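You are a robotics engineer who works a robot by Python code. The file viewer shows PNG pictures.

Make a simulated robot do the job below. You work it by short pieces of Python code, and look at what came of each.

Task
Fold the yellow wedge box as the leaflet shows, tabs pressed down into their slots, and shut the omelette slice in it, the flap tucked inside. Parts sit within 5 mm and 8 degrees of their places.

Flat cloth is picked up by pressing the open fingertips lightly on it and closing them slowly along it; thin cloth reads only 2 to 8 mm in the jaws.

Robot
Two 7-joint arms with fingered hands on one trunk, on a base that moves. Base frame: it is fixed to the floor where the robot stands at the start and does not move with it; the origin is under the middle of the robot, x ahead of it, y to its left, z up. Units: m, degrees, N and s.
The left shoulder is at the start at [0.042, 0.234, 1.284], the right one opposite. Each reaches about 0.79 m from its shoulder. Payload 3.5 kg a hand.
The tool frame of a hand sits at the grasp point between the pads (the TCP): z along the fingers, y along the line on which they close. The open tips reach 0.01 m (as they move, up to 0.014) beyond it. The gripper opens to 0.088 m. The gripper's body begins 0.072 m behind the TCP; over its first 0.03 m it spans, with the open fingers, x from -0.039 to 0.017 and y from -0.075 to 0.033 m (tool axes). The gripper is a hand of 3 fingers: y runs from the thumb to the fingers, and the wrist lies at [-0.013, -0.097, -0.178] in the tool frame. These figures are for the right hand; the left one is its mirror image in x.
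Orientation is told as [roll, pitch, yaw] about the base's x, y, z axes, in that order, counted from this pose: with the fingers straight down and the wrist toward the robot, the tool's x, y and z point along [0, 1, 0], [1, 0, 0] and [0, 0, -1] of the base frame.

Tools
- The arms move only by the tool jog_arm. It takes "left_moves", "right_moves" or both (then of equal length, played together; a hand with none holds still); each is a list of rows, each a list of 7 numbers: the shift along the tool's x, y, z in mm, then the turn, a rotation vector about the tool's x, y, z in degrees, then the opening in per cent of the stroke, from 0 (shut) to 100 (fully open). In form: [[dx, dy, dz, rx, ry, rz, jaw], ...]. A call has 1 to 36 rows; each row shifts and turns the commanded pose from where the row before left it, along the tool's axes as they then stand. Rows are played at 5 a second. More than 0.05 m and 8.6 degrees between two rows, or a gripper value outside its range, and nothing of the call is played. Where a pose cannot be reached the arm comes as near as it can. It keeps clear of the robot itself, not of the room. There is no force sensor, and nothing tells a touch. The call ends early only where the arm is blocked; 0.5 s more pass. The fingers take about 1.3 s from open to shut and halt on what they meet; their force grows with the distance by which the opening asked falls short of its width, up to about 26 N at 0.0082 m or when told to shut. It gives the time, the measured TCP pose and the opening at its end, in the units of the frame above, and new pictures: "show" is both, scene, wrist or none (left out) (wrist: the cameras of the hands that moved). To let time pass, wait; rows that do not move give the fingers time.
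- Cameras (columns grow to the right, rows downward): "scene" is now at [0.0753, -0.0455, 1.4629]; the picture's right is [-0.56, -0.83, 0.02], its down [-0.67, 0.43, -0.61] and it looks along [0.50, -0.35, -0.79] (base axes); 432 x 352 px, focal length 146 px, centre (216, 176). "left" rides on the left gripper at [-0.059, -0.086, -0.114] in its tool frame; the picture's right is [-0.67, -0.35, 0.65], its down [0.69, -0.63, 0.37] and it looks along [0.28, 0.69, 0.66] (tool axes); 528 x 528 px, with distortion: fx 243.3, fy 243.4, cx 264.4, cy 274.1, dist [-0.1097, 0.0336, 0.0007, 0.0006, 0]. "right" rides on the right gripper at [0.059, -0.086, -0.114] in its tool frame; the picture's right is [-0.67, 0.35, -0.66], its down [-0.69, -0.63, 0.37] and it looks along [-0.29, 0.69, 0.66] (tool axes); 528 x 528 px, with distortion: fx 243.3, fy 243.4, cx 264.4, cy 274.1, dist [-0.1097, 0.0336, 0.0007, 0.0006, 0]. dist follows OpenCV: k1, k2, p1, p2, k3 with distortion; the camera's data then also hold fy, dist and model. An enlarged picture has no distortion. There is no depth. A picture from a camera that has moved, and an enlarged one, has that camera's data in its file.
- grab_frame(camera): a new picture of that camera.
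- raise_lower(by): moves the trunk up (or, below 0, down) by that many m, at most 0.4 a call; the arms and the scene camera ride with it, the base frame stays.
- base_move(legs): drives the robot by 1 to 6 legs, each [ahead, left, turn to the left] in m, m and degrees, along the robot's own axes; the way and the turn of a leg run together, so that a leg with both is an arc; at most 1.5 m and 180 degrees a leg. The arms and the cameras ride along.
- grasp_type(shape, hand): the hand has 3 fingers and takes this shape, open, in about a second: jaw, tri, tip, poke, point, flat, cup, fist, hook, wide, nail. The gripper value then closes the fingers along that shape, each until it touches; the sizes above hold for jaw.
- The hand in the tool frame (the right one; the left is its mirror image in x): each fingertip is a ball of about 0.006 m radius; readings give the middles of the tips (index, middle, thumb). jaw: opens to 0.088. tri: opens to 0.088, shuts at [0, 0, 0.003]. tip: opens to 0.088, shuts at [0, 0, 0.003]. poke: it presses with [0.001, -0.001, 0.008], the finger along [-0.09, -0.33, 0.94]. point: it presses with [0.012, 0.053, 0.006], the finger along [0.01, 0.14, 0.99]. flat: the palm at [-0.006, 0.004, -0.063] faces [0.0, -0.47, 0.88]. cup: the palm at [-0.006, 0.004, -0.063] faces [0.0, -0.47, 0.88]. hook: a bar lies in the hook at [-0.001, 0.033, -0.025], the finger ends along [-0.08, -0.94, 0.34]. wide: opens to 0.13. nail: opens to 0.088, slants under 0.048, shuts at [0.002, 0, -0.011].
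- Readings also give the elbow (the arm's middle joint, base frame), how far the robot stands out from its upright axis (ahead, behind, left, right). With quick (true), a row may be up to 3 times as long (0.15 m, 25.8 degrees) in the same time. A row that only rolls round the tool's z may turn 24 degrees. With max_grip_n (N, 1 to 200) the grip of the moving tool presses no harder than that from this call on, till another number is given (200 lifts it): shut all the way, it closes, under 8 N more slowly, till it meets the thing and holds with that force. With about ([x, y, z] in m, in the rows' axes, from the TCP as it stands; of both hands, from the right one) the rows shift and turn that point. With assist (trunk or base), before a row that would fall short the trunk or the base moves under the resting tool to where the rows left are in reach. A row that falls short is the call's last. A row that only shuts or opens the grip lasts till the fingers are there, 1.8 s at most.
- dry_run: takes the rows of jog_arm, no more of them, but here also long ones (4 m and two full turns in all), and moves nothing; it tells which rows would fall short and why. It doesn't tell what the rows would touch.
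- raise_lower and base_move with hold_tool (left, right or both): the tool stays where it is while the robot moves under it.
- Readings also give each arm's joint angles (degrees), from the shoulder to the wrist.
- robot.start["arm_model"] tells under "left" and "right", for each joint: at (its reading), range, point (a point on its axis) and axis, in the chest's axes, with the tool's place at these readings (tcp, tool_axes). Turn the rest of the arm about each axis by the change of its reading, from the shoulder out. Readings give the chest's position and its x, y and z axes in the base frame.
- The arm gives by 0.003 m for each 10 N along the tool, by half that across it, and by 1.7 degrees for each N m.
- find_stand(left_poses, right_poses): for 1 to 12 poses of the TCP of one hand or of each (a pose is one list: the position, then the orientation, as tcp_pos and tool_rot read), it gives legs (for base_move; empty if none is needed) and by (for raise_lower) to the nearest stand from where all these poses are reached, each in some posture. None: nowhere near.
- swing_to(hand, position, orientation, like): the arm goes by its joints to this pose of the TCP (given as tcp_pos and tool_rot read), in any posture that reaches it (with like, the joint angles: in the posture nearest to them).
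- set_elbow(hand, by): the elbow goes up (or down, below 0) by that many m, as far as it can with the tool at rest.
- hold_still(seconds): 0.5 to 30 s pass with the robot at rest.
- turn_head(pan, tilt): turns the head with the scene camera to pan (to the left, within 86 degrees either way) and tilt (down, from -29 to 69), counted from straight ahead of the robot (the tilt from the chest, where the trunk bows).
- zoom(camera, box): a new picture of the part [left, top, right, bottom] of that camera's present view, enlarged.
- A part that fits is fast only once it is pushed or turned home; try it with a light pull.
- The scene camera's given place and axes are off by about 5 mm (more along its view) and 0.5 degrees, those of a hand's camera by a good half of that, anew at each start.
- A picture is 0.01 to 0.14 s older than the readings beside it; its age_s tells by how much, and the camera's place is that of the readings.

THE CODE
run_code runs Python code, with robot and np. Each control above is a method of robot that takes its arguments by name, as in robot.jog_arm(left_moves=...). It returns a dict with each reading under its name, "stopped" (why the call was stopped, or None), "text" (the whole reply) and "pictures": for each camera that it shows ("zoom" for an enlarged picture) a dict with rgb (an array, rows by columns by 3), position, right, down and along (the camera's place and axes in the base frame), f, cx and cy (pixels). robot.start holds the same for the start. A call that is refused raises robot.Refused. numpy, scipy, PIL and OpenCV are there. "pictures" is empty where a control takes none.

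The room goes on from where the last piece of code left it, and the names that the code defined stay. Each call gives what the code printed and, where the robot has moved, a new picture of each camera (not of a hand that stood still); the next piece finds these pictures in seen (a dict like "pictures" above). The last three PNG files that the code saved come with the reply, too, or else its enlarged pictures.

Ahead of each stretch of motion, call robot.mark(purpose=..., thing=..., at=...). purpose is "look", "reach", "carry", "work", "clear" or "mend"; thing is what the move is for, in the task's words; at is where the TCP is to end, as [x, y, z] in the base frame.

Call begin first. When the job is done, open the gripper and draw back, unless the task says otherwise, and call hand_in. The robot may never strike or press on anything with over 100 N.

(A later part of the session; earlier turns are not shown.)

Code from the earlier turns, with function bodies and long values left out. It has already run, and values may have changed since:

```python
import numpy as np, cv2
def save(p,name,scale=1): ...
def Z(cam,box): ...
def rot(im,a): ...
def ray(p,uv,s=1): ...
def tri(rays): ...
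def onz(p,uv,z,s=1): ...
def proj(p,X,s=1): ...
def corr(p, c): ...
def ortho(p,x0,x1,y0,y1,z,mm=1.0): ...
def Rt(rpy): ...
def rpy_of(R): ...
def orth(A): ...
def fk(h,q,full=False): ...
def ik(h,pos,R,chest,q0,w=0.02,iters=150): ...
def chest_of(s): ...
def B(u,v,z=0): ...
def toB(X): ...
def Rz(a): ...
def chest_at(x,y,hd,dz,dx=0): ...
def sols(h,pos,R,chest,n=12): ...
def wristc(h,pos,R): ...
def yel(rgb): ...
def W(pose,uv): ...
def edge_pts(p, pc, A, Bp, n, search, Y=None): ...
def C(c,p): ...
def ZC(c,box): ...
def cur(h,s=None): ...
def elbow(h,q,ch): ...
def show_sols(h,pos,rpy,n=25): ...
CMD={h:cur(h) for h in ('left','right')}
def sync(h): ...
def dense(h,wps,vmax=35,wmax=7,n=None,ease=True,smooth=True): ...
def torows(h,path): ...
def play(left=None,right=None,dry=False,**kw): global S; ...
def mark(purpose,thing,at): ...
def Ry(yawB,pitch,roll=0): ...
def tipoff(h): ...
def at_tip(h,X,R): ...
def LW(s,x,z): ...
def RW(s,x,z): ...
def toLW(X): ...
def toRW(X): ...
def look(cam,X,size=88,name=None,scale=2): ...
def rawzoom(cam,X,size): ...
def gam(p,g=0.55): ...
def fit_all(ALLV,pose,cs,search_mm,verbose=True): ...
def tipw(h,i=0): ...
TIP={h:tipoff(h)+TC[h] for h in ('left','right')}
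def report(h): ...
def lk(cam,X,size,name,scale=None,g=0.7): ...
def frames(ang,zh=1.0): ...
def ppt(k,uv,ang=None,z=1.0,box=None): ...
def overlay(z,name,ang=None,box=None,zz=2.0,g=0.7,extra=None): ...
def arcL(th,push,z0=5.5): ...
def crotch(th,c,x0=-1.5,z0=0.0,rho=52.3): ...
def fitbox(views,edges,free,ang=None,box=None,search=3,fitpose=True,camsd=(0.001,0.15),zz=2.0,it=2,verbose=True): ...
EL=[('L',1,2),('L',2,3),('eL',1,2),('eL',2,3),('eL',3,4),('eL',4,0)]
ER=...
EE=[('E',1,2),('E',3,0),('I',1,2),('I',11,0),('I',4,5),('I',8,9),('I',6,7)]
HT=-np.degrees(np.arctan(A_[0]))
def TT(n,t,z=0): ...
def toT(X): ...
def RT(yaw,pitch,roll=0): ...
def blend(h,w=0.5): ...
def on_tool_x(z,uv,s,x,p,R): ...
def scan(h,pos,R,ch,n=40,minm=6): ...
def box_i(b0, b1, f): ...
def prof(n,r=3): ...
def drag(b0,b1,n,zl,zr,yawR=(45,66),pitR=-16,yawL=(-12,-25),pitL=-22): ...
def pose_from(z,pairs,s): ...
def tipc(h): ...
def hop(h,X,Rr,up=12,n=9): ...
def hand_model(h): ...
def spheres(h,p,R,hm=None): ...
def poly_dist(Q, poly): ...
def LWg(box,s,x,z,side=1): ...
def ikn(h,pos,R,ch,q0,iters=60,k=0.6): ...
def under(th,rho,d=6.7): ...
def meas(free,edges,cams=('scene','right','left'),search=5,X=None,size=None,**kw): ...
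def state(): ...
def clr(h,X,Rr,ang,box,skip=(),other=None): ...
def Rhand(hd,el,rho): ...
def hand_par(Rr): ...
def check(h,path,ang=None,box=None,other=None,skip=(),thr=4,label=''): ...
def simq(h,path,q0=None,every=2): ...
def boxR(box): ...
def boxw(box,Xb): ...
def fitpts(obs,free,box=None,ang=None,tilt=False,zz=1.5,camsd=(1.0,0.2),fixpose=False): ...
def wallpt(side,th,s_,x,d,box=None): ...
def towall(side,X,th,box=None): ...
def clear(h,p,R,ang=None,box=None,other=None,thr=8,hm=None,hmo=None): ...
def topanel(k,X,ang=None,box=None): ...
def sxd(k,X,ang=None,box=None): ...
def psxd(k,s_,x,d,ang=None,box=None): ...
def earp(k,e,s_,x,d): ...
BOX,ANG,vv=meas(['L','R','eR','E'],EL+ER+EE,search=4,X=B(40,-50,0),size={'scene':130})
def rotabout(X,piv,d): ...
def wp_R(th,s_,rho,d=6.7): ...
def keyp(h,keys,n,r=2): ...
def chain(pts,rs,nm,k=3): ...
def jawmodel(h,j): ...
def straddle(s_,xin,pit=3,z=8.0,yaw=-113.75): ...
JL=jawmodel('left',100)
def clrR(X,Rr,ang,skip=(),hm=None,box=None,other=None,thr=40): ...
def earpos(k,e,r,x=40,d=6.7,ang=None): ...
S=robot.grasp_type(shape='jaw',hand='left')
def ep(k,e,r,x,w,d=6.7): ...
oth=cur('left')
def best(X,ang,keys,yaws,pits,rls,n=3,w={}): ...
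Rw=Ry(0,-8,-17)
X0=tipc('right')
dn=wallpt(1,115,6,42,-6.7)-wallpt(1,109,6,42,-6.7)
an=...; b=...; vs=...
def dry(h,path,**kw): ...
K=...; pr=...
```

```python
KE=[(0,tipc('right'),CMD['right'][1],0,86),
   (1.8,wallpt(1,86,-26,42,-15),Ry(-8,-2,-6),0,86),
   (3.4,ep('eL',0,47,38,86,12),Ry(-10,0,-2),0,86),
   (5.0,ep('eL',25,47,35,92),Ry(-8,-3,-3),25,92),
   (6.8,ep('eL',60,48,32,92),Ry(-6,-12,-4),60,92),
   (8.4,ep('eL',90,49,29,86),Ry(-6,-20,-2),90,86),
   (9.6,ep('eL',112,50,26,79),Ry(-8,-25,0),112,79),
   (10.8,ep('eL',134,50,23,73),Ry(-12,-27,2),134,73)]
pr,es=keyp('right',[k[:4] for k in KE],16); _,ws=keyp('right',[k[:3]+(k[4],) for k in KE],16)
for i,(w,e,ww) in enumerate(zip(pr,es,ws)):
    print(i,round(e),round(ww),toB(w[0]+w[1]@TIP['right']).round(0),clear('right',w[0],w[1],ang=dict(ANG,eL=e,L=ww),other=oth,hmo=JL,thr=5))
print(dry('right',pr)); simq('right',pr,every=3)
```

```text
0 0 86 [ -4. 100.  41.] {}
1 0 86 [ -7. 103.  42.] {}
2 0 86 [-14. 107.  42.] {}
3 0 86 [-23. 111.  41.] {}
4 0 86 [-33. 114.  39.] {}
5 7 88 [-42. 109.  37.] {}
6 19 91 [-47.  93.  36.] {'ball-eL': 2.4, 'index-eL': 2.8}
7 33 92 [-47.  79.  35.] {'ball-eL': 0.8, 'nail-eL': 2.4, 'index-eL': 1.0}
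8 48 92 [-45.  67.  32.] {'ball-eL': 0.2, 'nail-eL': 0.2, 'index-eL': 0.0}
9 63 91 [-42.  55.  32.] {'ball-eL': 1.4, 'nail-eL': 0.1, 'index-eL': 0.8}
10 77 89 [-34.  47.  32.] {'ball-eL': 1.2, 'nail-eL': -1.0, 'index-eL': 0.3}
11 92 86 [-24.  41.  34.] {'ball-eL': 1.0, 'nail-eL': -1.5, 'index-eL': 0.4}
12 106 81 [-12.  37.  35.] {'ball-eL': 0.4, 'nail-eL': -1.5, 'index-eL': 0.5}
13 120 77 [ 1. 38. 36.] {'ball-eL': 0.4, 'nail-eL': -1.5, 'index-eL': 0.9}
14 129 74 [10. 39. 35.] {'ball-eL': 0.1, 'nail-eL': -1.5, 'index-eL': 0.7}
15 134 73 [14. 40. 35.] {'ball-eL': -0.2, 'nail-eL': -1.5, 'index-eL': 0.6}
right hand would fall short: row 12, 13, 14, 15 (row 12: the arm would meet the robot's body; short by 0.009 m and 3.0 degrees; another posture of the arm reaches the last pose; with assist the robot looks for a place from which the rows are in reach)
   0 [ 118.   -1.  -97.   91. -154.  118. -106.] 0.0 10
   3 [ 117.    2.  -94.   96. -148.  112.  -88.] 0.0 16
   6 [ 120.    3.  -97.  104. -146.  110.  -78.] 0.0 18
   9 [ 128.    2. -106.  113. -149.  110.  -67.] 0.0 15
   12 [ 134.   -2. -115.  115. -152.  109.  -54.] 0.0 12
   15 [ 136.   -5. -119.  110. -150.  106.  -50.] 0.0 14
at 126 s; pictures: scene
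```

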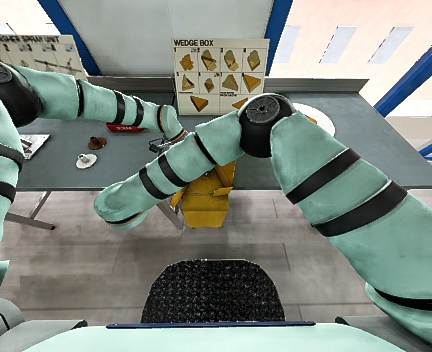

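```python
KE=[(0,tipc('right'),CMD['right'][1],0,86),
   (1.8,wallpt(1,86,-26,42,-15),Ry(-8,-1,-5),0,86),
   (3.4,ep('eL',0,47,38,86,12),Ry(-10,1,-2),0,86),
   (5.0,ep('eL',25,47,35,92),Ry(-8,-2,-3),25,92),
   (6.8,ep('eL',60,48,32,92),Ry(-6,-9,-3),60,92),
   (8.4,ep('eL',90,49,30,86),Ry(-8,-14,0),90,86),
   (9.6,ep('eL',112,50,27,79),Ry(-12,-16,3),112,79),
   (10.8,ep('eL',135,50,24,73),Ry(-18,-17,6),135,73)]
pr,es=keyp('right',[k[:4] for k in KE],16); _,ws=keyp('right',[k[:3]+(k[4],) for k in KE],16)
for i,(w,e,ww) in enumerate(zip(pr,es,ws)):
    if i>6: print(i,round(e),round(ww),toB(w[0]+w[1]@TIP['right']).round(0),clear('right',w[0],w[1],ang=dict(ANG,eL=e,L=ww),other=oth,hmo=JL,thr=5))
t=dry('right',pr); print(t)
if t.startswith('every'):
    mark('work','wedge box: fold the left ear in',pr[-1][0])
    play(right=pr)
    ANG.update(L=73,eL=131)
    zl=lk('left',B(20,40,30),400,'a1.png'); overlay(zl,'a1.png',extra=[tipw('right')])
    zr=lk('right',B(20,40,30),400,'a2.png'); overlay(zr,'a2.png',extra=[tipw('right')])
```

```text
7 33 92 [-47.  79.  35.] {'ball-eL': 0.8, 'nail-eL': 2.4, 'index-eL': 0.9}
8 48 92 [-45.  67.  32.] {'ball-eL': 0.2, 'nail-eL': 0.4, 'index-eL': -0.4, 'middle-eL': 4.9}
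9 63 91 [-42.  55.  32.] {'ball-eL': 1.4, 'nail-eL': 0.4, 'index-eL': 0.1}
10 77 89 [-34.  47.  33.] {'ball-eL': 1.2, 'nail-eL': -0.7, 'index-eL': -1.3}
11 92 86 [-24.  41.  35.] {'ball-eL': 1.1, 'nail-eL': -1.5, 'index-eL': -1.5}
12 106 81 [-12.  37.  36.] {'ball-eL': 0.6, 'nail-eL': -1.5, 'index-eL': -1.3}
13 120 77 [ 1. 38. 37.] {'ball-eL': 0.6, 'nail-eL': -1.5, 'index-eL': -0.1}
14 130 74 [11. 39. 36.] {'ball-eL': 0.2, 'nail-eL': -1.5, 'index-eL': 0.3}
15 135 73 [15. 40. 36.] {'ball-eL': -0.2, 'nail-eL': -1.5, 'index-eL': 0.1}
every row is in reach
t=129.3 right: tcpB [13.6 37.8 38. ] err [-1.4 -0.4 -0.2] roterr [ 0.2  0.1 -0.1] tipB [15.2 39.1 34.4] tips [[1.4, 0.1, 3.6], [-6.7, -2.8, -40.0], [4.3, -1.8, -35.2]] open 0.0
    q [125.1, 6.3, -109.6, 110.6, -155.3, 111.0, -58.4] elbow [0.1578, -0.2943, 1.1761]
at 129 s; pictures: scene, right, a1.png, a2.png
```

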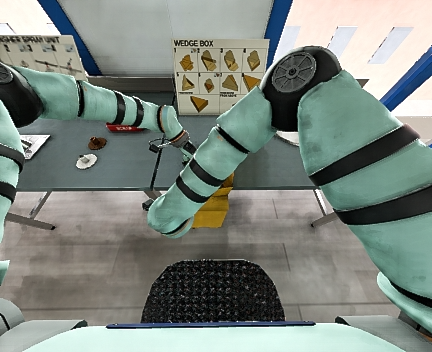

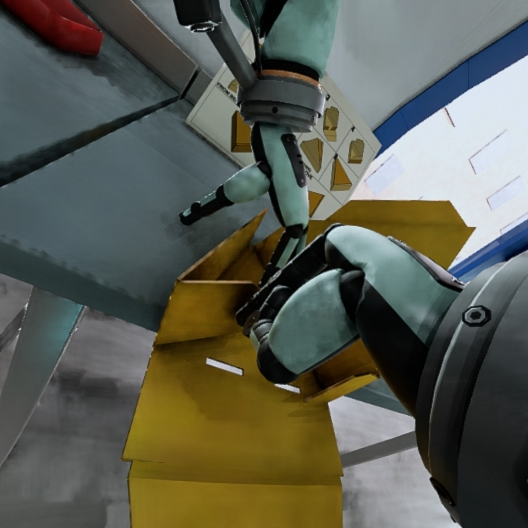

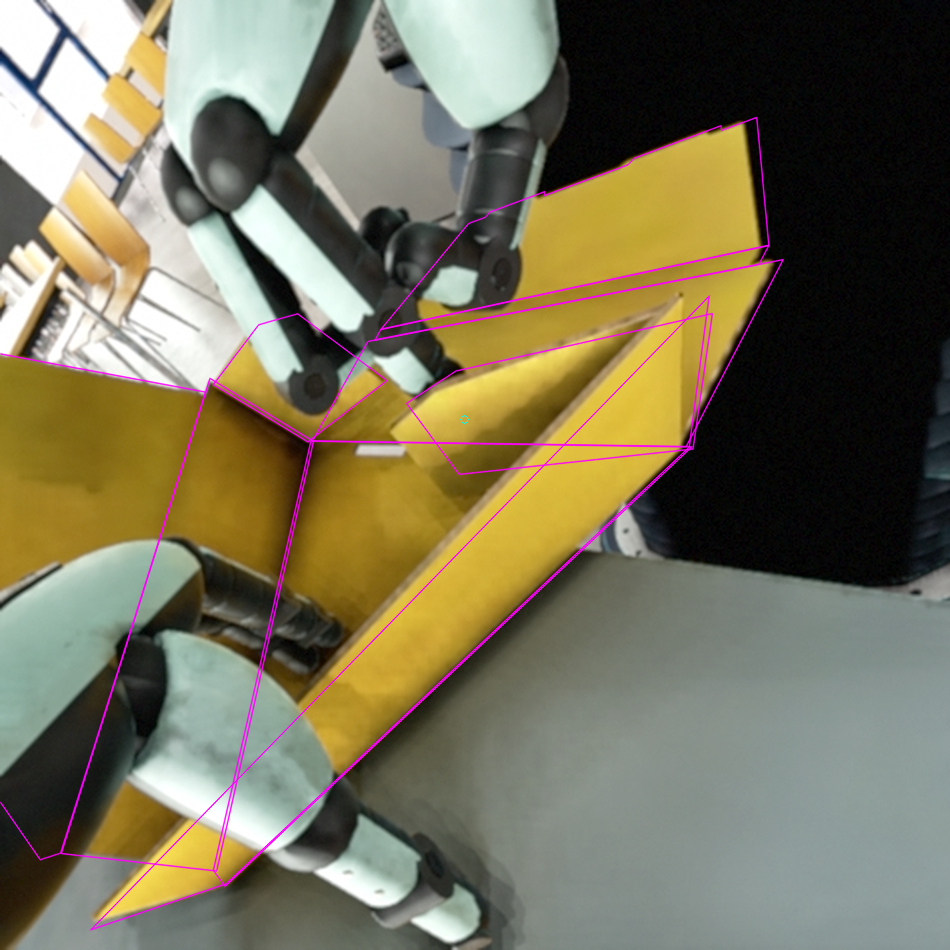

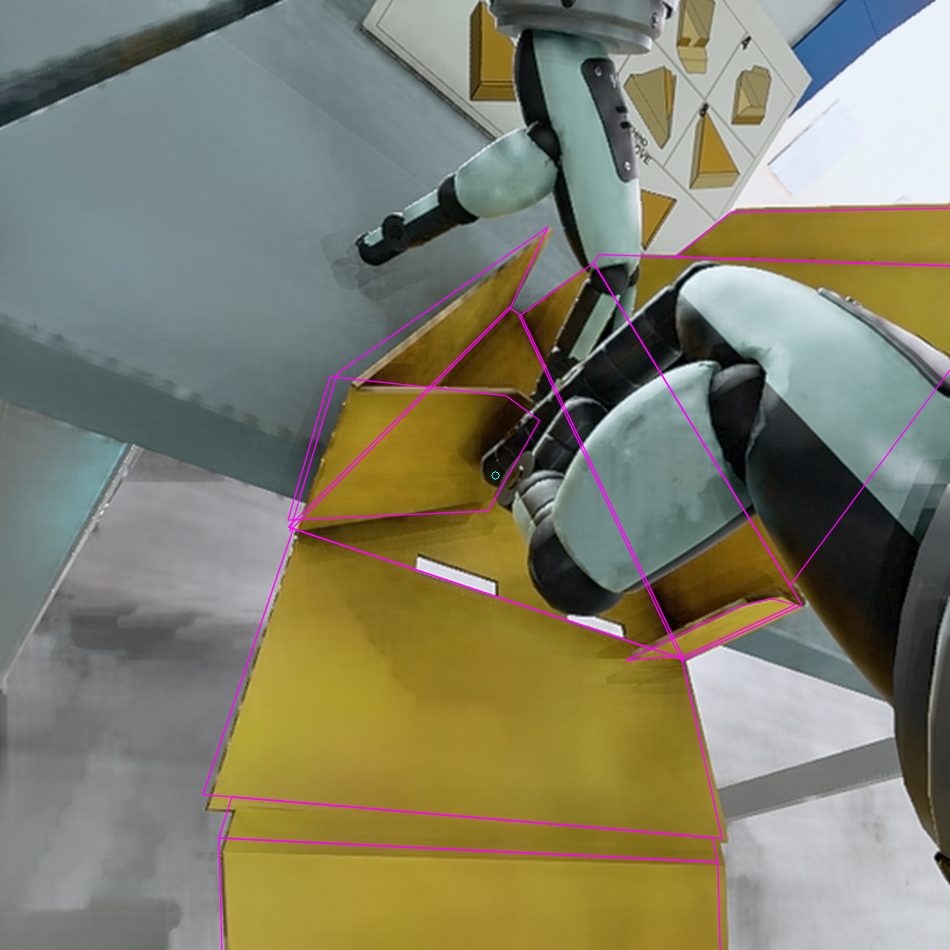

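```python
obs=[(zl,(392,432),'eL',(-37.8,142.4)),(zl,(680,296),'L',(21,129)),(zl,(688,446),'floor',(0,81.2)),(zl,(312,441),'floor',(0,-81.2)),(zl,(95,917),'L',(195,52.4)),
     (zr,(353,386),'L',(21,129)),(zr,(298,527),'floor',(0,81.2)),(zr,(547,230),'L',(195,52.4)),(zr,(522,393),'eL',(-21,143.8)),(zr,(683,658),'floor',(0,-81.2))]
b,an,vs=fitpts(obs,['L','eL'],ang=dict(ANG,L=78,eL=135))
overlay(vs[0],'a1.png',an,b,extra=[tipw('right')]); overlay(vs[1],'a2.png',an,b)
print(sxd('eL',tipw('right'),an,b))
```

```text
T [ -28.6 -128.    -0. ] hd -0.9 tilt [0 0] {'L': (np.float64(75.6), np.float64(1.0)), 'eL': (np.float64(138.3), np.float64(1.1))} res [1.8 1.  1.1 1.1 0.9 0.7 0.9 2.2 3.7 0.6]
[-47.0102  24.8334  -8.2548]
at 129 s; pictures: a1.png, a2.png
```

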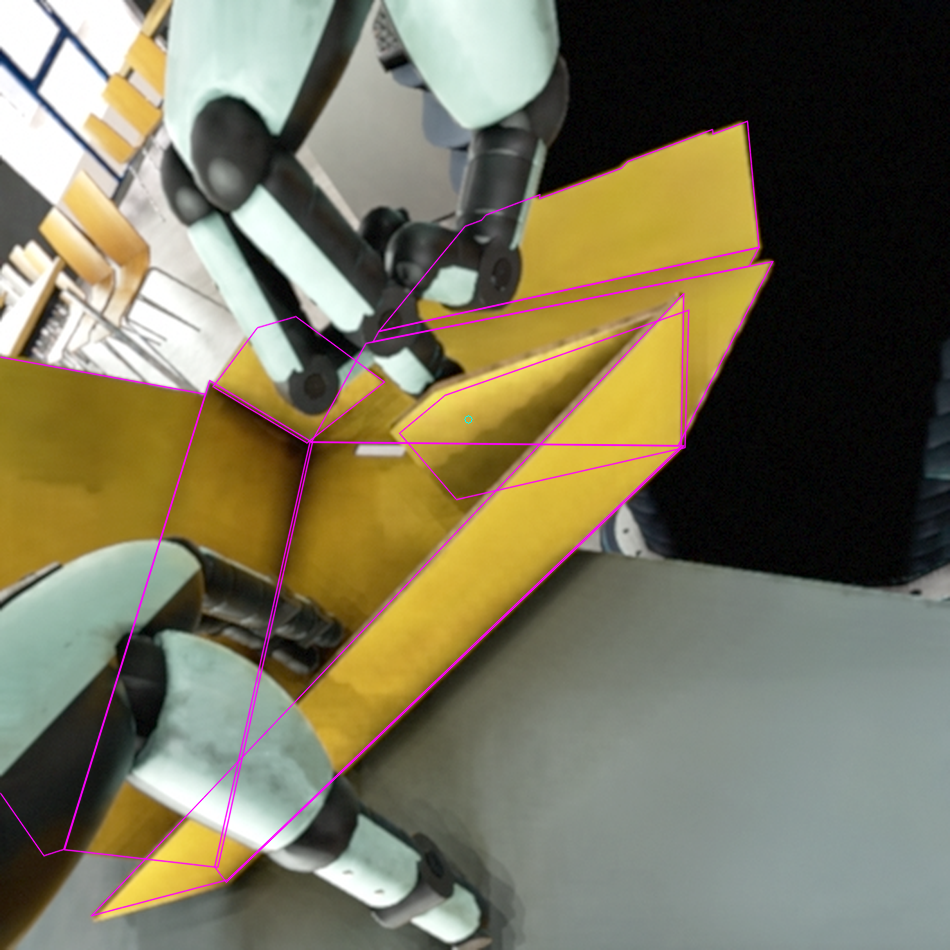

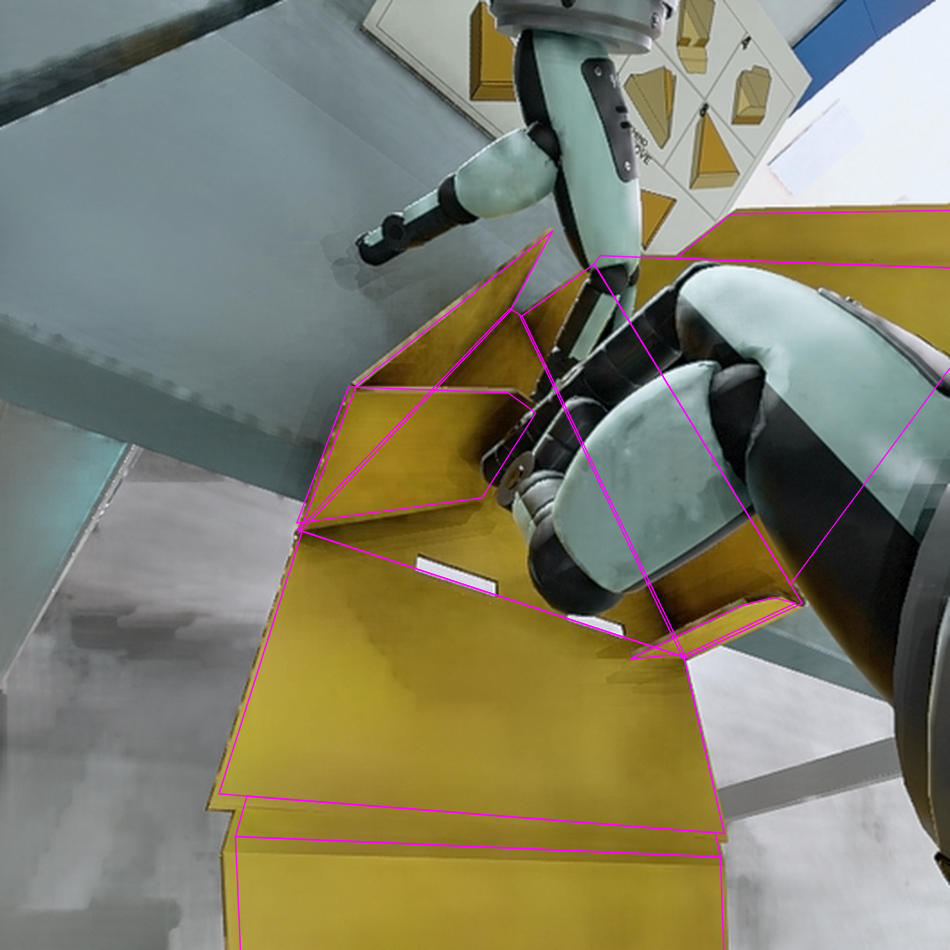

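```python
ANG.update(L=86,eL=101,R=75.5,eR=96.5)
X0=tipc('right'); R0_=CMD['right'][1]
dpush=ep('eL',150,50,21.5,73)-ep('eL',135,50,24,73)
def ein(k,e,r,x,w,d=7.0): return psxd(k,-r,x,d,dict(ANG,**{k:e,k[1]:w}))
K=[(0,X0,R0_,96.5),(1.5,X0+dpush,Ry(-20,-18,8),96.5),(2.0,X0+dpush,Ry(-20,-18,8),96.5),
   (4.0,ep('eL',118,52,28,80),Ry(-16,-15,4),96.5),(5.4,ep('eL',96,55,34,86,8),Ry(-14,-10,2),96.5),
   (6.6,B(-20,8,42),Ry(-14,-6,2),96.5),(7.8,B(2,-20,46),Ry(-16,-2,2),96.5),(9.0,ein('eR',96.5,48,37,75.5,9),Ry(-18,0,2),96.5),
   (10.6,ein('eR',65,48,38,73),Ry(-20,0,4),65),(12.2,ein('eR',35,48,38,70),Ry(-24,0,6),35),(13.6,ein('eR',8,48,38,67),Ry(-28,0,8),8)]
pr,es=keyp('right',K,21)
for i,(w,e) in enumerate(zip(pr,es)):
    print(i,round(e),toB(w[0]+w[1]@TIP['right']).round(0),clear('right',w[0],w[1],ang=dict(ANG,eR=e,R=np.interp(e,[8,96],[67,75.5]),**(dict(eL=140,L=74) if i<6 else {})),other=oth,hmo=JL,thr=5))
print(dry('right',pr)); simq('right',pr,every=4)
```

```text
0 96 [19. 41. 34.] {'ball-eL': 0.2, 'nail-eL': -1.1, 'index-eL': 0.6}
1 96 [24. 43. 32.] {'ball-eL': -5.4, 'nail-eL': 1.8, 'index-eL': -5.0, 'middle-other index': 28.7}
2 96 [27. 44. 31.] {'ball-eL': -4.0, 'index-eL': -7.0, 'middle-eL': 4.7, 'middle-other index': 25.8}
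3 96 [27. 44. 31.] {'ball-eL': -4.3, 'index-eL': -7.0, 'middle-eL': 4.8, 'middle-other index': 25.8}
4 96 [19. 41. 33.] {'ball-eL': -0.6, 'nail-eL': -1.5, 'index-eL': -0.3}
5 96 [ 7. 36. 36.] {}
6 96 [-6. 33. 38.] {'ball-eL': -2.9, 'index-eL': -2.9}
7 96 [-20.  34.  38.] {'ball-eL': 3.1, 'nail-eL': 0.5, 'index-eL': 0.1}
8 96 [-24.  30.  39.] {'nail-eL': 4.0, 'index-eL': 3.7}
9 96 [-21.  12.  42.] {}
10 96 [-10.  -5.  44.] {}
11 96 [  2. -22.  46.] {}
12 96 [  1. -37.  48.] {}
13 90 [ -5. -45.  49.] {'ball-eR': 3.0, 'index-eR': 4.0}
14 76 [-17. -51.  50.] {'ball-eR': 1.1, 'index-eR': 2.2}
15 62 [-28. -58.  51.] {'ball-eR': 1.0, 'index-eR': 2.0}
16 49 [-35. -67.  50.] {'ball-eR': 1.2, 'nail-eR': 4.8, 'index-eR': 2.0}
17 36 [-40. -78.  48.] {'ball-eR': 1.4, 'nail-eR': 3.2, 'index-eR': 2.1}
18 22 [-42. -90.  45.] {'ball-eR': 2.0, 'nail-eR': 2.2, 'index-eR': 2.5}
19 13 [-42. -98.  43.] {'ball-eR': 1.7, 'nail-eR': 0.9, 'index-eR': 2.0}
20 8 [ -42. -102.   41.] {'ball-eR': 1.3, 'nail-eR': 0.1, 'index-eR': 1.6}
every row is in reach
   0 [ 126.    5. -111.  110. -153.  108.  -56.] 0.0 11
   4 [ 130.    4. -114.  109. -148.  102.  -51.] 0.0 16
   8 [ 132.    8. -110.  117. -141.   97.  -53.] 0.0 23
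   12 [ 129.   25. -113.  125. -139.   88.  -55.] 0.0 19
   16 [ 130.   27. -114.  135. -142.   92.  -43.] 0.0 9
   20 [ 129.   29. -118.  141. -147.   93.  -33.] 0.0 3
at 129 s; pictures: scene
```

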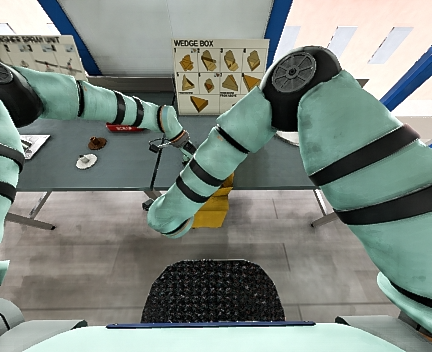

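```python
K[-3]=(10.6,ein('eR',65,48,38,73),Ry(-24,-1,1),65); K[-2]=(12.2,ein('eR',35,48,38,70),Ry(-32,-2,0),35); K[-1]=(13.6,ein('eR',6,48,38,67),Ry(-38,-3,-1),6)
pr,es=keyp('right',K,21)
t=dry('right',pr); print(t)
if t.startswith('every'):
    mark('mend','wedge box: swing the right ear out so that the right side wall can be re-creased',pr[-1][0])
    play(right=pr)
    ANG.update(R=68,eR=8)
    b,an,vs=meas(['L','R','eR','E','eL'],EL+ER+EE,X=B(20,0,30),size={'scene':150,'right':520,'left':520},cams=('right','left'),search=5)
    print(toT(b['O']),b['h']-HT, sxd('eR',tipw('right'),an,b))
    overlay(vs[0],'a1.png',an,b,extra=[tipw('right')]); overlay(vs[1],'a2.png',an,b,extra=[tipw('right')])
```

```text
every row is in reach
t=134.1 right: tcpB [ -41.8 -107.1   42. ] err [ 0.1 -1.5 -1.2] roterr [-0.  -0.1 -0.1] tipB [ -40.9 -106.2   38.1] tips [[1.4, 0.1, 3.6], [-6.7, -2.8, -40.0], [4.3, -1.8, -35.2]] open 0.0
    q [123.0, 27.1, -108.6, 133.3, -139.3, 111.2, -46.4] elbow [0.1562, -0.4065, 1.2003]
box shift [3.2 3.7 0. ] turn -2.61 {'L': (np.float64(88.0), np.float64(60.0)), 'R': (np.float64(74.0), np.float64(0.4)), 'eR': (np.float64(-12.1), np.float64(0.8)), 'E': (np.float64(-1.6), np.float64(0.3)), 'eL': (np.float64(101.0), np.float64(60.0))} rms mm 0.31 edges [(0, 'E3'), (0, 'I11'), (0, 'I8'), (0, 'R3'), (0, 'eR1'), (0, 'eR4'), (0, 'lid1'), (0, 'lid3'), (1, 'E1'), (1, 'E3'), (1, 'I1'), (1, 'I11'), (1, 'I4'), (1, 'I6'), (1, 'I8'), (1, 'R3'), (1, 'eR1'), (1, 'eR4'), (1, 'lid1')]
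[ -25.7192 -121.5767   -0.0001] -3.7645695411072033 [-47.3314  39.0648   8.5394]
at 134 s; pictures: scene, right, a1.png, a2.png
```

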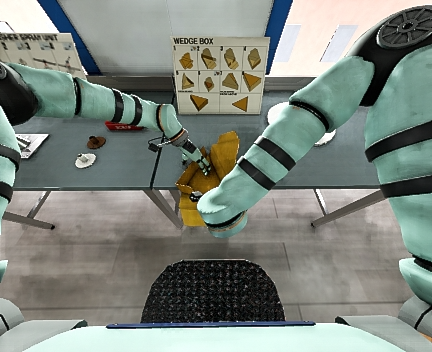

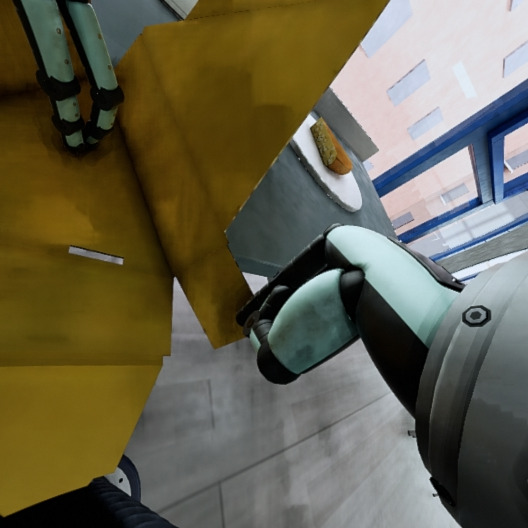

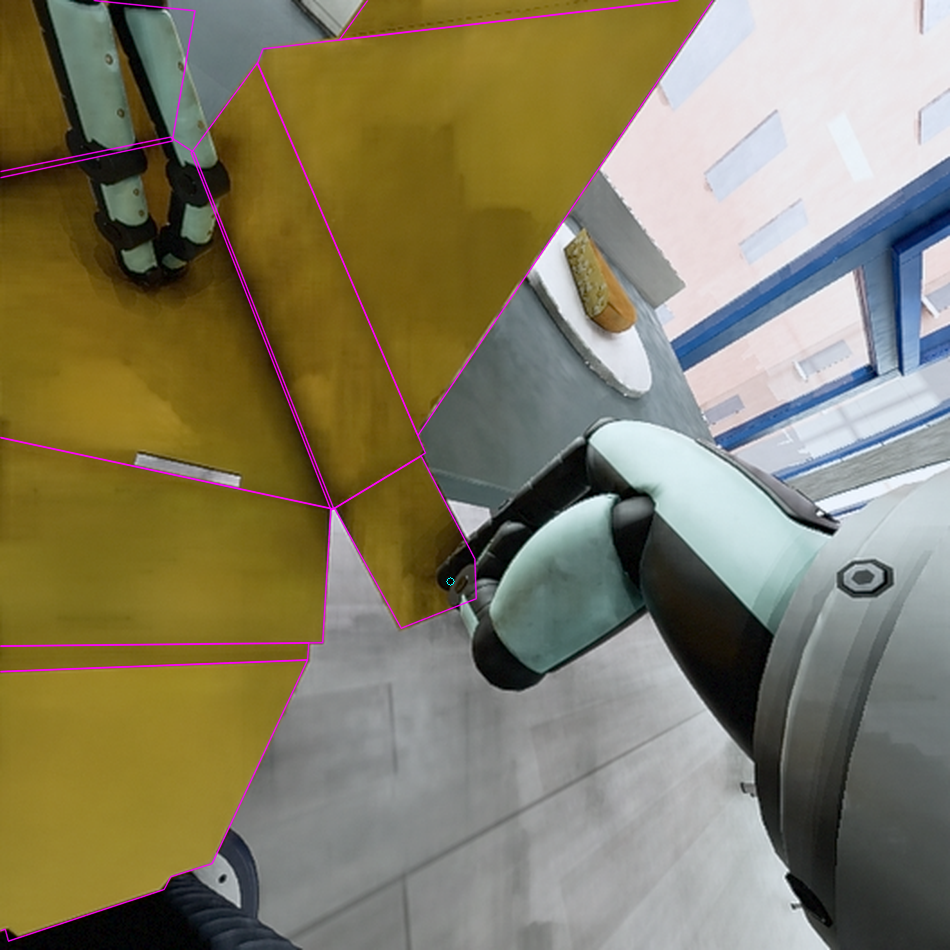

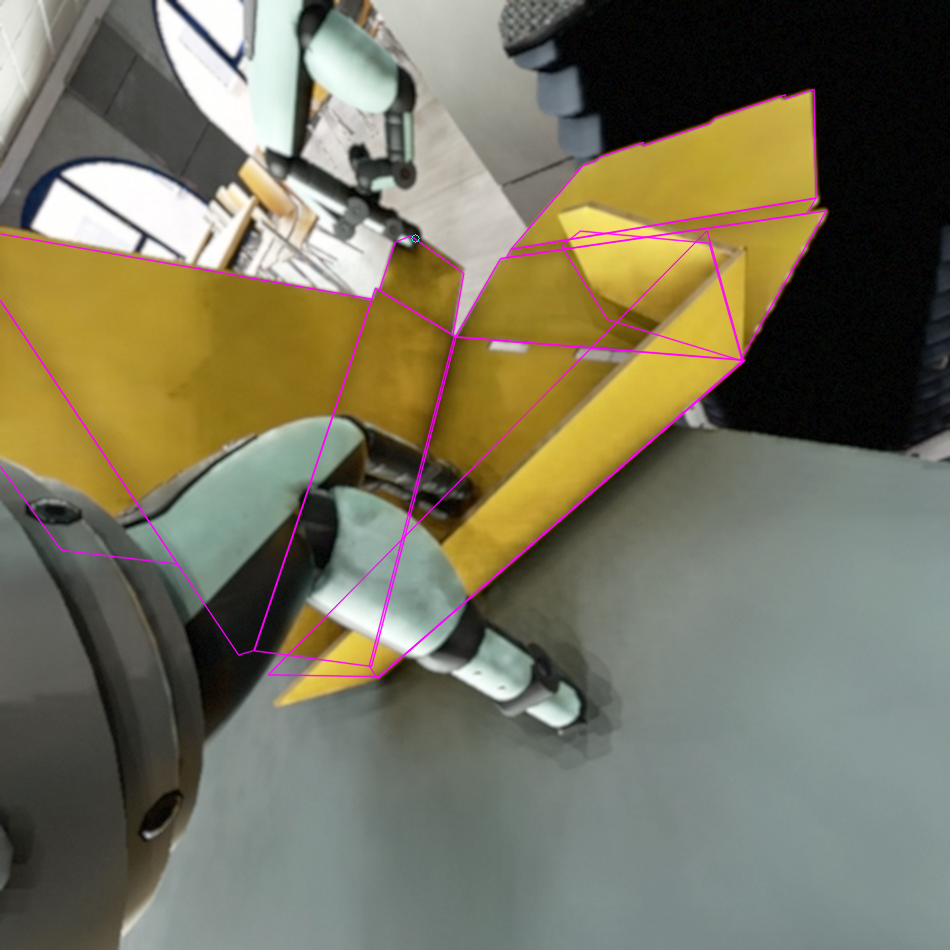

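```python
BOX.update(b); ANG.update(an); ANG.update(L=73,eL=93)
b,an,vs=meas(['L','R','eR','E','eL'],EL+ER+EE,X=B(20,0,30),size={'scene':150,'right':520,'left':520},cams=('scene','right','left'),search=5)
BOX.update(b); ANG.update(an); state()
overlay(vs[2],'a2.png',extra=[tipw('right')])
report('left'); p,R=cur('left'); print([toB(p+R@np.array(t)).round(1) for t in S['left_fingertips']])
```

```text
box shift [-2.   0.4  0. ] turn 0.47 {'L': (np.float64(75.9), np.float64(0.3)), 'R': (np.float64(74.4), np.float64(0.2)), 'eR': (np.float64(-13.4), np.float64(0.8)), 'E': (np.float64(-1.3), np.float64(0.2)), 'eL': (np.float64(93.0), np.float64(60.0))} rms mm 0.34 edges [(0, 'E1'), (0, 'I1'), (0, 'I4'), (0, 'I6'), (0, 'L1'), (0, 'L2'), (0, 'R3'), (0, 'flap1'), (0, 'flap2'), (0, 'flap3'), (0, 'lid1'), (0, 'lid3'), (1, 'E3'), (1, 'I11'), (1, 'I8'), (1, 'R3'), (1, 'eR4'), (1, 'flap3'), (1, 'lid1'), (2, 'E1'), (2, 'E3'), (2, 'I1'), (2, 'I11'), (2, 'I4'), (2, 'I6'), (2, 'I8'), (2, 'L1'), (2, 'L2'), (2, 'R3'), (2, 'eR1'), (2, 'eR4'), (2, 'lid1')]
box T [ -27.7 -121.1   -0. ] heading -3.3 {'floor': 0.0, 'L': 75.9, 'R': 74.4, 'eL': 93.0, 'eR': -13.4, 'E': -1.3, 'S': 0.0, 'I': 0.0, 'lid': -0.6, 'flap': 0.0} tips L [80.1  0.7  8.1] R [ -37.9 -111.9   38.1]
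t=134.1 left: tcpB [102.4  41.7  11.9] err [-0.3 -0.9  3.3] roterr [-1.1  0.4 -0. ] tipB [80.1  0.7  8.1] tips [[-5.0, 48.4, 1.9], [8.5, 50.1, 3.1], [0.4, -48.9, 1.1]] open 0.0876
    q [113.5, 43.2, -121.6, 84.0, -31.7, 53.5, 68.5] elbow [0.2631, 0.0986, 1.1642]
[array([79.5, -1.2,  8.4]), array([91.4, -7.8,  7.2]), array([121.3,  86.8,  12.4])]
at 134 s; pictures: a2.png
```

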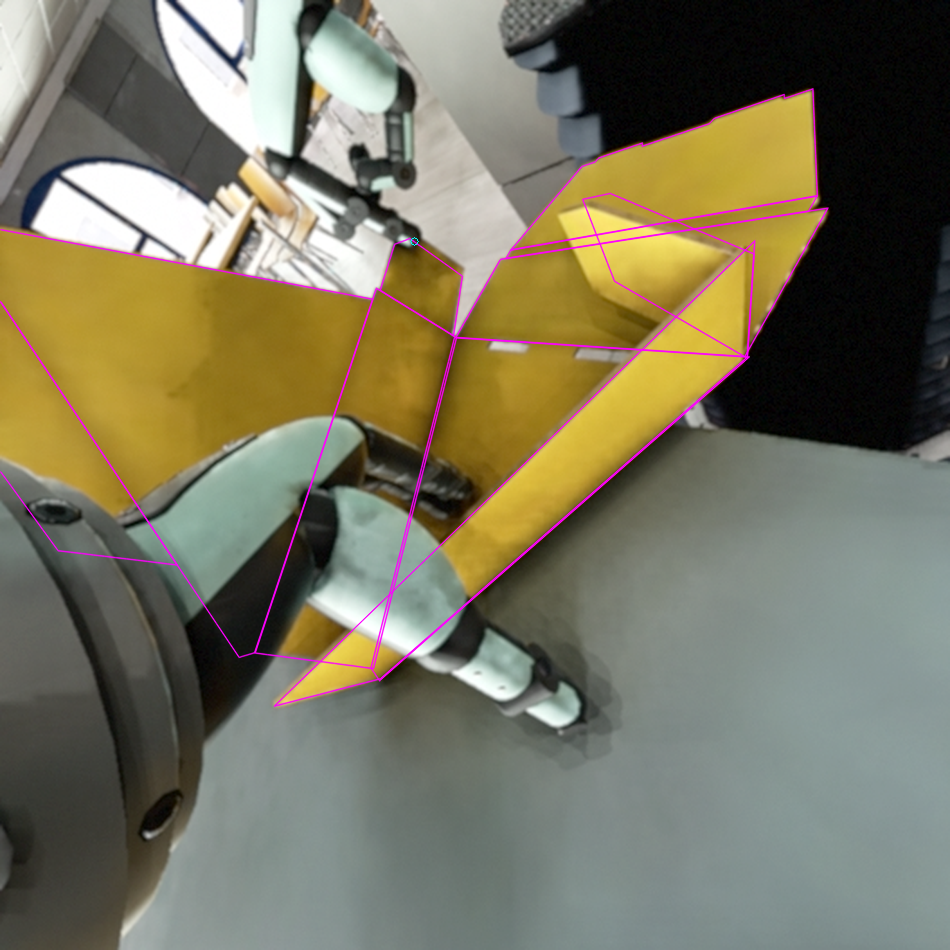

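```python
ANG.update(eL=101)
b,an,_=fitbox(vs[2:],EL+EE,['eL','L'],search=4,it=3,camsd=(0.001,0.2)); ANG['eL']=an['eL']
Rr0=CMD['right'][1]; Rq=Ry(-36,-12,4)
K=[(0,tipc('right'),Rr0,74),(1.2,ein('eR',8,44,45,75,9),Rr0,75),(2.4,ein('eR',4,30,62,75,3),Ry(-38,-6,0),75),(3.6,wp_R(75,-8,60,14),Rq,75),(4.8,wp_R(75,1,45,12),Rq,75),
   (5.8,wp_R(80,2,43),Rq,80),(7.4,wp_R(97,2,43),Rq,97),(9,wp_R(114,2,43),Rq,113),(9.8,wp_R(114,2,43),Rq,113)]
pr,ths=keyp('right',K,15)
for i,(w,th) in enumerate(zip(pr,ths)):
    print(i,round(th),toB(w[0]+w[1]@TIP['right']).round(0),clear('right',w[0],w[1],ang=dict(ANG,R=th,eR=4),other=oth,hmo=JL,thr=5))
print(clear('left',*cur('left'),ang=dict(ANG,R=113),hm=JL,thr=12))
print(dry('right',pr)); simq('right',pr,every=4)
```

```text
box shift [-0.5 -0.5  0. ] turn 0.16 {'eL': (np.float64(101.0), np.float64(60.0)), 'L': (np.float64(75.4), np.float64(0.6))} rms mm 0.17 edges [(0, 'E1'), (0, 'E3'), (0, 'I1'), (0, 'I11'), (0, 'I4'), (0, 'I6'), (0, 'I8'), (0, 'L1'), (0, 'L2')]
0 74 [ -40. -104.   42.] {'ball-eR': -2.9, 'nail-eR': 0.1, 'index-eR': -2.8}
1 75 [-41. -98.  45.] {'ball-eR': 4.0, 'nail-eR': 1.8, 'index-eR': 4.0}
2 75 [-38. -96.  52.] {'nail-eR': 3.7}
3 75 [ -25. -102.   62.] {}
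4 75 [  -8. -109.   60.] {}
5 75 [   6. -110.   54.] {}
6 75 [  10. -104.   43.] {'index-R': 3.9, 'index-eR': 4.8}
7 77 [  9. -98.  42.] {'ball-R': 2.0, 'index-R': -0.1, 'ball-eR': 2.3, 'index-eR': 1.0, 'index-lid': 1.0}
8 82 [  7. -91.  42.] {'ball-R': -1.2, 'index-R': -2.4, 'ball-eR': -0.5, 'index-eR': -0.8, 'index-lid': -1.0}
9 90 [  4. -86.  44.] {'ball-R': -1.4, 'index-R': -1.3, 'ball-eR': -0.6, 'index-eR': -0.3, 'index-lid': -0.1}
10 98 [  2. -81.  44.] {'ball-R': -1.5, 'index-R': -0.7, 'ball-eR': -0.8, 'index-eR': 0.1, 'index-lid': 1.0}
11 106 [ -1. -74.  44.] {'ball-R': -3.6, 'index-R': -2.3, 'ball-eR': -2.4, 'index-eR': -1.2, 'index-lid': 0.3}
12 113 [ -3. -70.  43.] {'ball-R': -2.2, 'index-R': -0.3, 'ball-eR': -1.4, 'index-eR': 0.4, 'index-lid': 2.4}
13 113 [ -3. -70.  43.] {'ball-R': -2.2, 'index-R': -0.3, 'ball-eR': -1.4, 'index-eR': 0.4, 'index-lid': 2.4}
14 113 [ -3. -70.  43.] {'ball-R': -2.2, 'index-R': -0.3, 'ball-eR': -1.4, 'index-eR': 0.4, 'index-lid': 2.4}
{'itip-floor': 0.3, 'index-floor': 5.0, 'mtip-floor': -0.7, 'middle-floor': 4.1, 'middle-R': 2.4, 'middle-lid': 2.4, 'palm-lid': -0.3, 'palm-flap': 3.9, 'itip-table': 2.3, 'index-table': 7.0, 'mtip-table': 1.3, 'middle-table': 6.1, 'ttip-table': 6.6}
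every row is in reach
   0 [ 123.   26. -108.  133. -138.  111.  -46.] 0.0 11
   4 [ 128.   26. -112.  131. -140.  111.  -46.] 0.0 13
   8 [ 129.   20. -116.  126. -141.  108.  -42.] 0.0 18
   12 [ 130.   16. -114.  124. -138.  108.  -42.] 0.0 20
   14 [ 130.   16. -114.  124. -137.  108.  -41.] 0.0 20
at 134 s; pictures: scene
```

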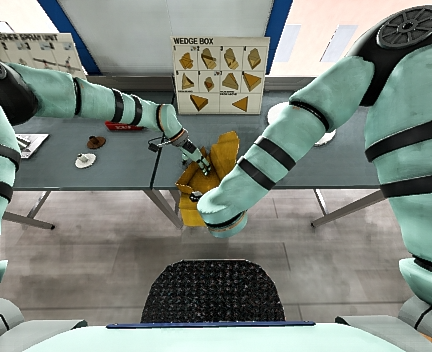

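```python
pl=[(CMD['left'][0]+np.array([0,0,-0.001]),CMD['left'][1],100)]
mark('mend','wedge box: re-crease the right side wall',pr[-1][0])
play(left=pl,right=pr)
ANG.update(R=110,eR=6)
b,an,vs=meas(['L','R','eR','E','lid'],EL+ER+EE,X=B(20,0,30),size={'scene':150,'right':520,'left':520},cams=('scene','right','left'),search=6)
print(toT(b['O']),b['h']-HT, towall(-1,tipw('right'),an['R'],b))
overlay(vs[1],'a1.png',an,b,extra=[tipw('right')]); overlay(vs[2],'a2.png',an,b,extra=[tipw('right')])
```

```text
t=137.1 left: tcpB [102.1  41.6  11.9] err [-0.6 -1.   4.3] roterr [-1.3  0.5  0.1] tipB [79.9  0.6  8.3] tips [[-5.0, 48.4, 1.9], [9.0, 50.3, 3.8], [0.4, -48.9, 1.1]] open 0.0876
    q [111.9, 42.5, -121.3, 82.7, -31.6, 53.7, 67.6] elbow [0.2605, 0.0973, 1.1651]
t=137.1 right: tcpB [ -4.5 -72.3  45.6] err [-1.  -0.4  0.1] roterr [ 0.1 -0.2  0.2] tipB [ -2.2 -71.3  42.8] tips [[2.0, 0.8, 2.9], [-6.7, -2.8, -40.0], [4.3, -1.8, -35.2]] open 0.0
    q [124.6, 17.4, -111.5, 122.8, -144.4, 114.8, -46.5] elbow [0.1588, -0.3546, 1.2027]
box shift [ 0.2 -0.3  0. ] turn 0.12 {'L': (np.float64(75.6), np.float64(0.3)), 'R': (np.float64(108.3), np.float64(0.3)), 'eR': (np.float64(11.8), np.float64(0.4)), 'E': (np.float64(-1.9), np.float64(0.3)), 'lid': (np.float64(0.9), np.float64(0.4))} rms mm 0.47 edges [(0, 'E3'), (0, 'I1'), (0, 'L1'), (0, 'L2'), (0, 'R3'), (0, 'eR2'), (0, 'eR3'), (0, 'eR4'), (0, 'flap1'), (0, 'flap2'), (0, 'flap3'), (0, 'lid1'), (0, 'lid3'), (1, 'I11'), (1, 'eL3'), (2, 'E1'), (2, 'I1'), (2, 'I11'), (2, 'I4'), (2, 'I6'), (2, 'I8'), (2, 'L1'), (2, 'L2'), (2, 'eR1'), (2, 'lid1')]
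[ -27.5389 -121.3739   -0.0001] -3.1727940632637157 [ 1.7374 42.8959 -3.3512]
at 137 s; pictures: scene, right, a1.png, a2.png
```

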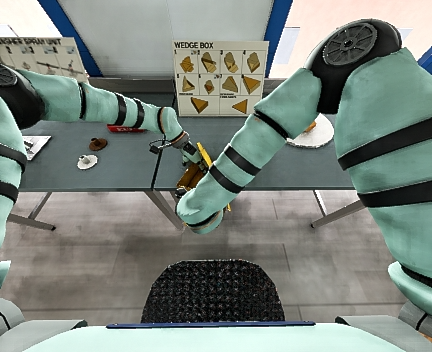

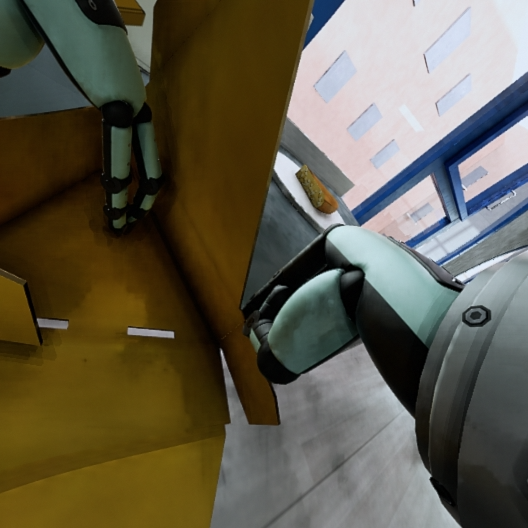

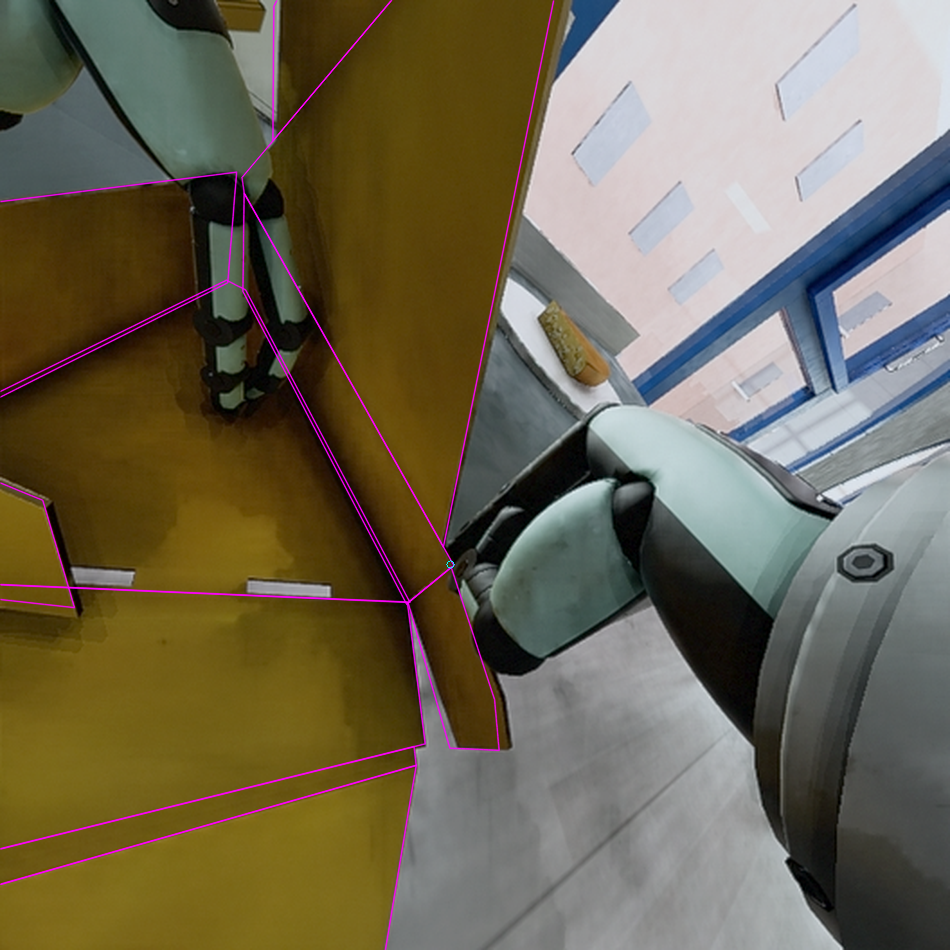

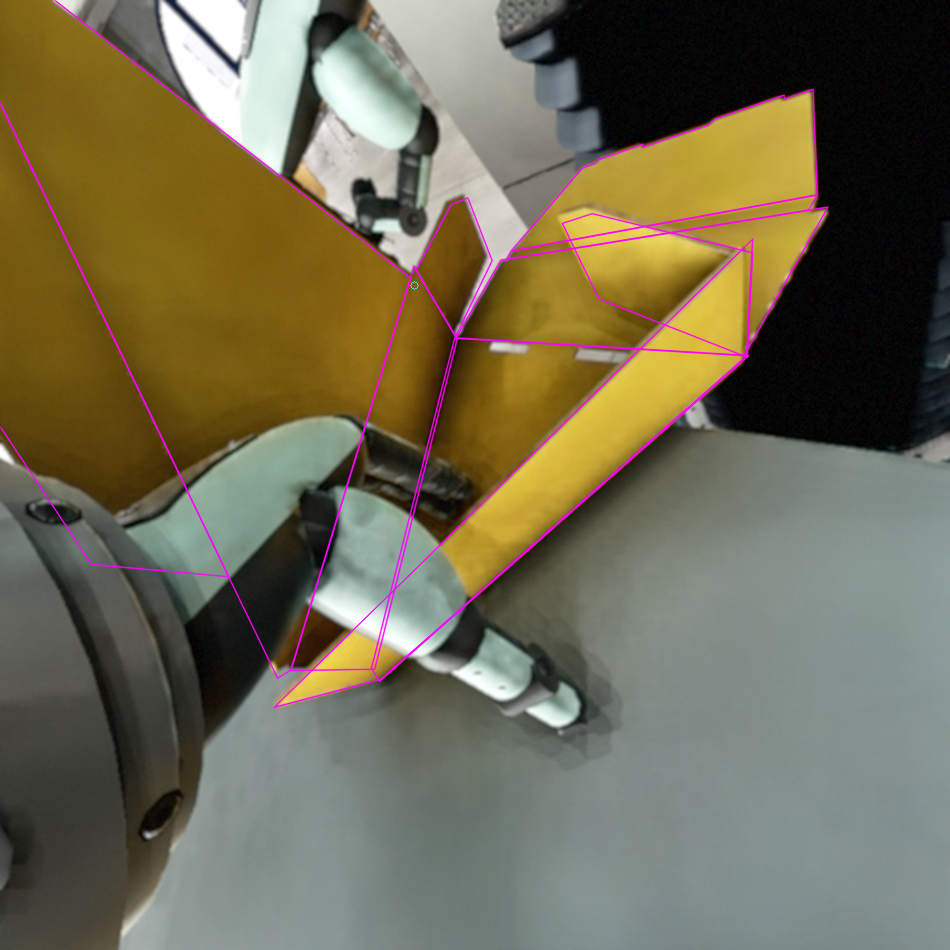

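```python
BOX.update(b); ANG.update(an); ANG['eL']=99
K=[(0,tipc('right'),Rq),(1.6,wp_R(95,0,43),Rq),(2.8,wp_R(84,-14,42,10),Ry(-37,-11,3)),(4.4,ep('eR',10,46,40,86,13),Ry(-39,-9,1))]
pr,_=keyp('right',K,7,r=1)
t=dry('right',pr); print(t)
mark('reach','wedge box: right ear',pr[-1][0])
play(right=pr)
ANG.update(R=88,eR=10)
b,an,vs=meas(['L','R','eR','E','lid'],EL+ER+EE,X=B(20,0,30),size={'scene':150,'right':520,'left':520},cams=('scene','right','left'),search=7)
print(toT(b['O']),b['h']-HT, sxd('eR',tipw('right'),an,b))
overlay(vs[1],'a1.png',an,b,extra=[tipw('right')]); overlay(vs[2],'a2.png',an,b,extra=[tipw('right')])
```

```text
every row is in reach
t=139.1 right: tcpB [ -40.6 -111.4   41.8] err [ 0.6 -2.3 -1.3] roterr [ 0.1 -0.1 -0.1] tipB [ -41.  -108.5   39.6] tips [[2.1, -2.4, 1.6], [-6.7, -2.8, -40.0], [5.4, -3.2, -35.7]] open 0.0
    q [123.1, 20.5, -110.7, 131.0, -141.5, 116.6, -41.5] elbow [0.1592, -0.374, 1.1968]
box shift [-0.3 -0.5  0. ] turn -0.25 {'L': (np.float64(76.1), np.float64(0.3)), 'R': (np.float64(87.2), np.float64(0.3)), 'eR': (np.float64(8.7), np.float64(0.3)), 'E': (np.float64(-2.2), np.float64(0.2)), 'lid': (np.float64(-0.2), np.float64(0.4))} rms mm 0.35 edges [(0, 'E1'), (0, 'I1'), (0, 'I4'), (0, 'L1'), (0, 'L2'), (0, 'R3'), (0, 'flap1'), (0, 'flap2'), (0, 'flap3'), (0, 'lid1'), (0, 'lid3'), (1, 'I11'), (1, 'R3'), (1, 'eR1'), (1, 'eR2'), (1, 'eR3'), (1, 'eR4'), (1, 'lid1'), (1, 'lid3'), (2, 'E1'), (2, 'E3'), (2, 'I1'), (2, 'I11'), (2, 'I4'), (2, 'I6'), (2, 'I8'), (2, 'L1'), (2, 'L2'), (2, 'eR1'), (2, 'eR3'), (2, 'eR4'), (2, 'lid1')]
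[ -27.9063 -121.8832   -0.0001] -3.423126064830406 [-46.054   38.9568 -13.6676]
at 139 s; pictures: scene, right, a1.png, a2.png
```

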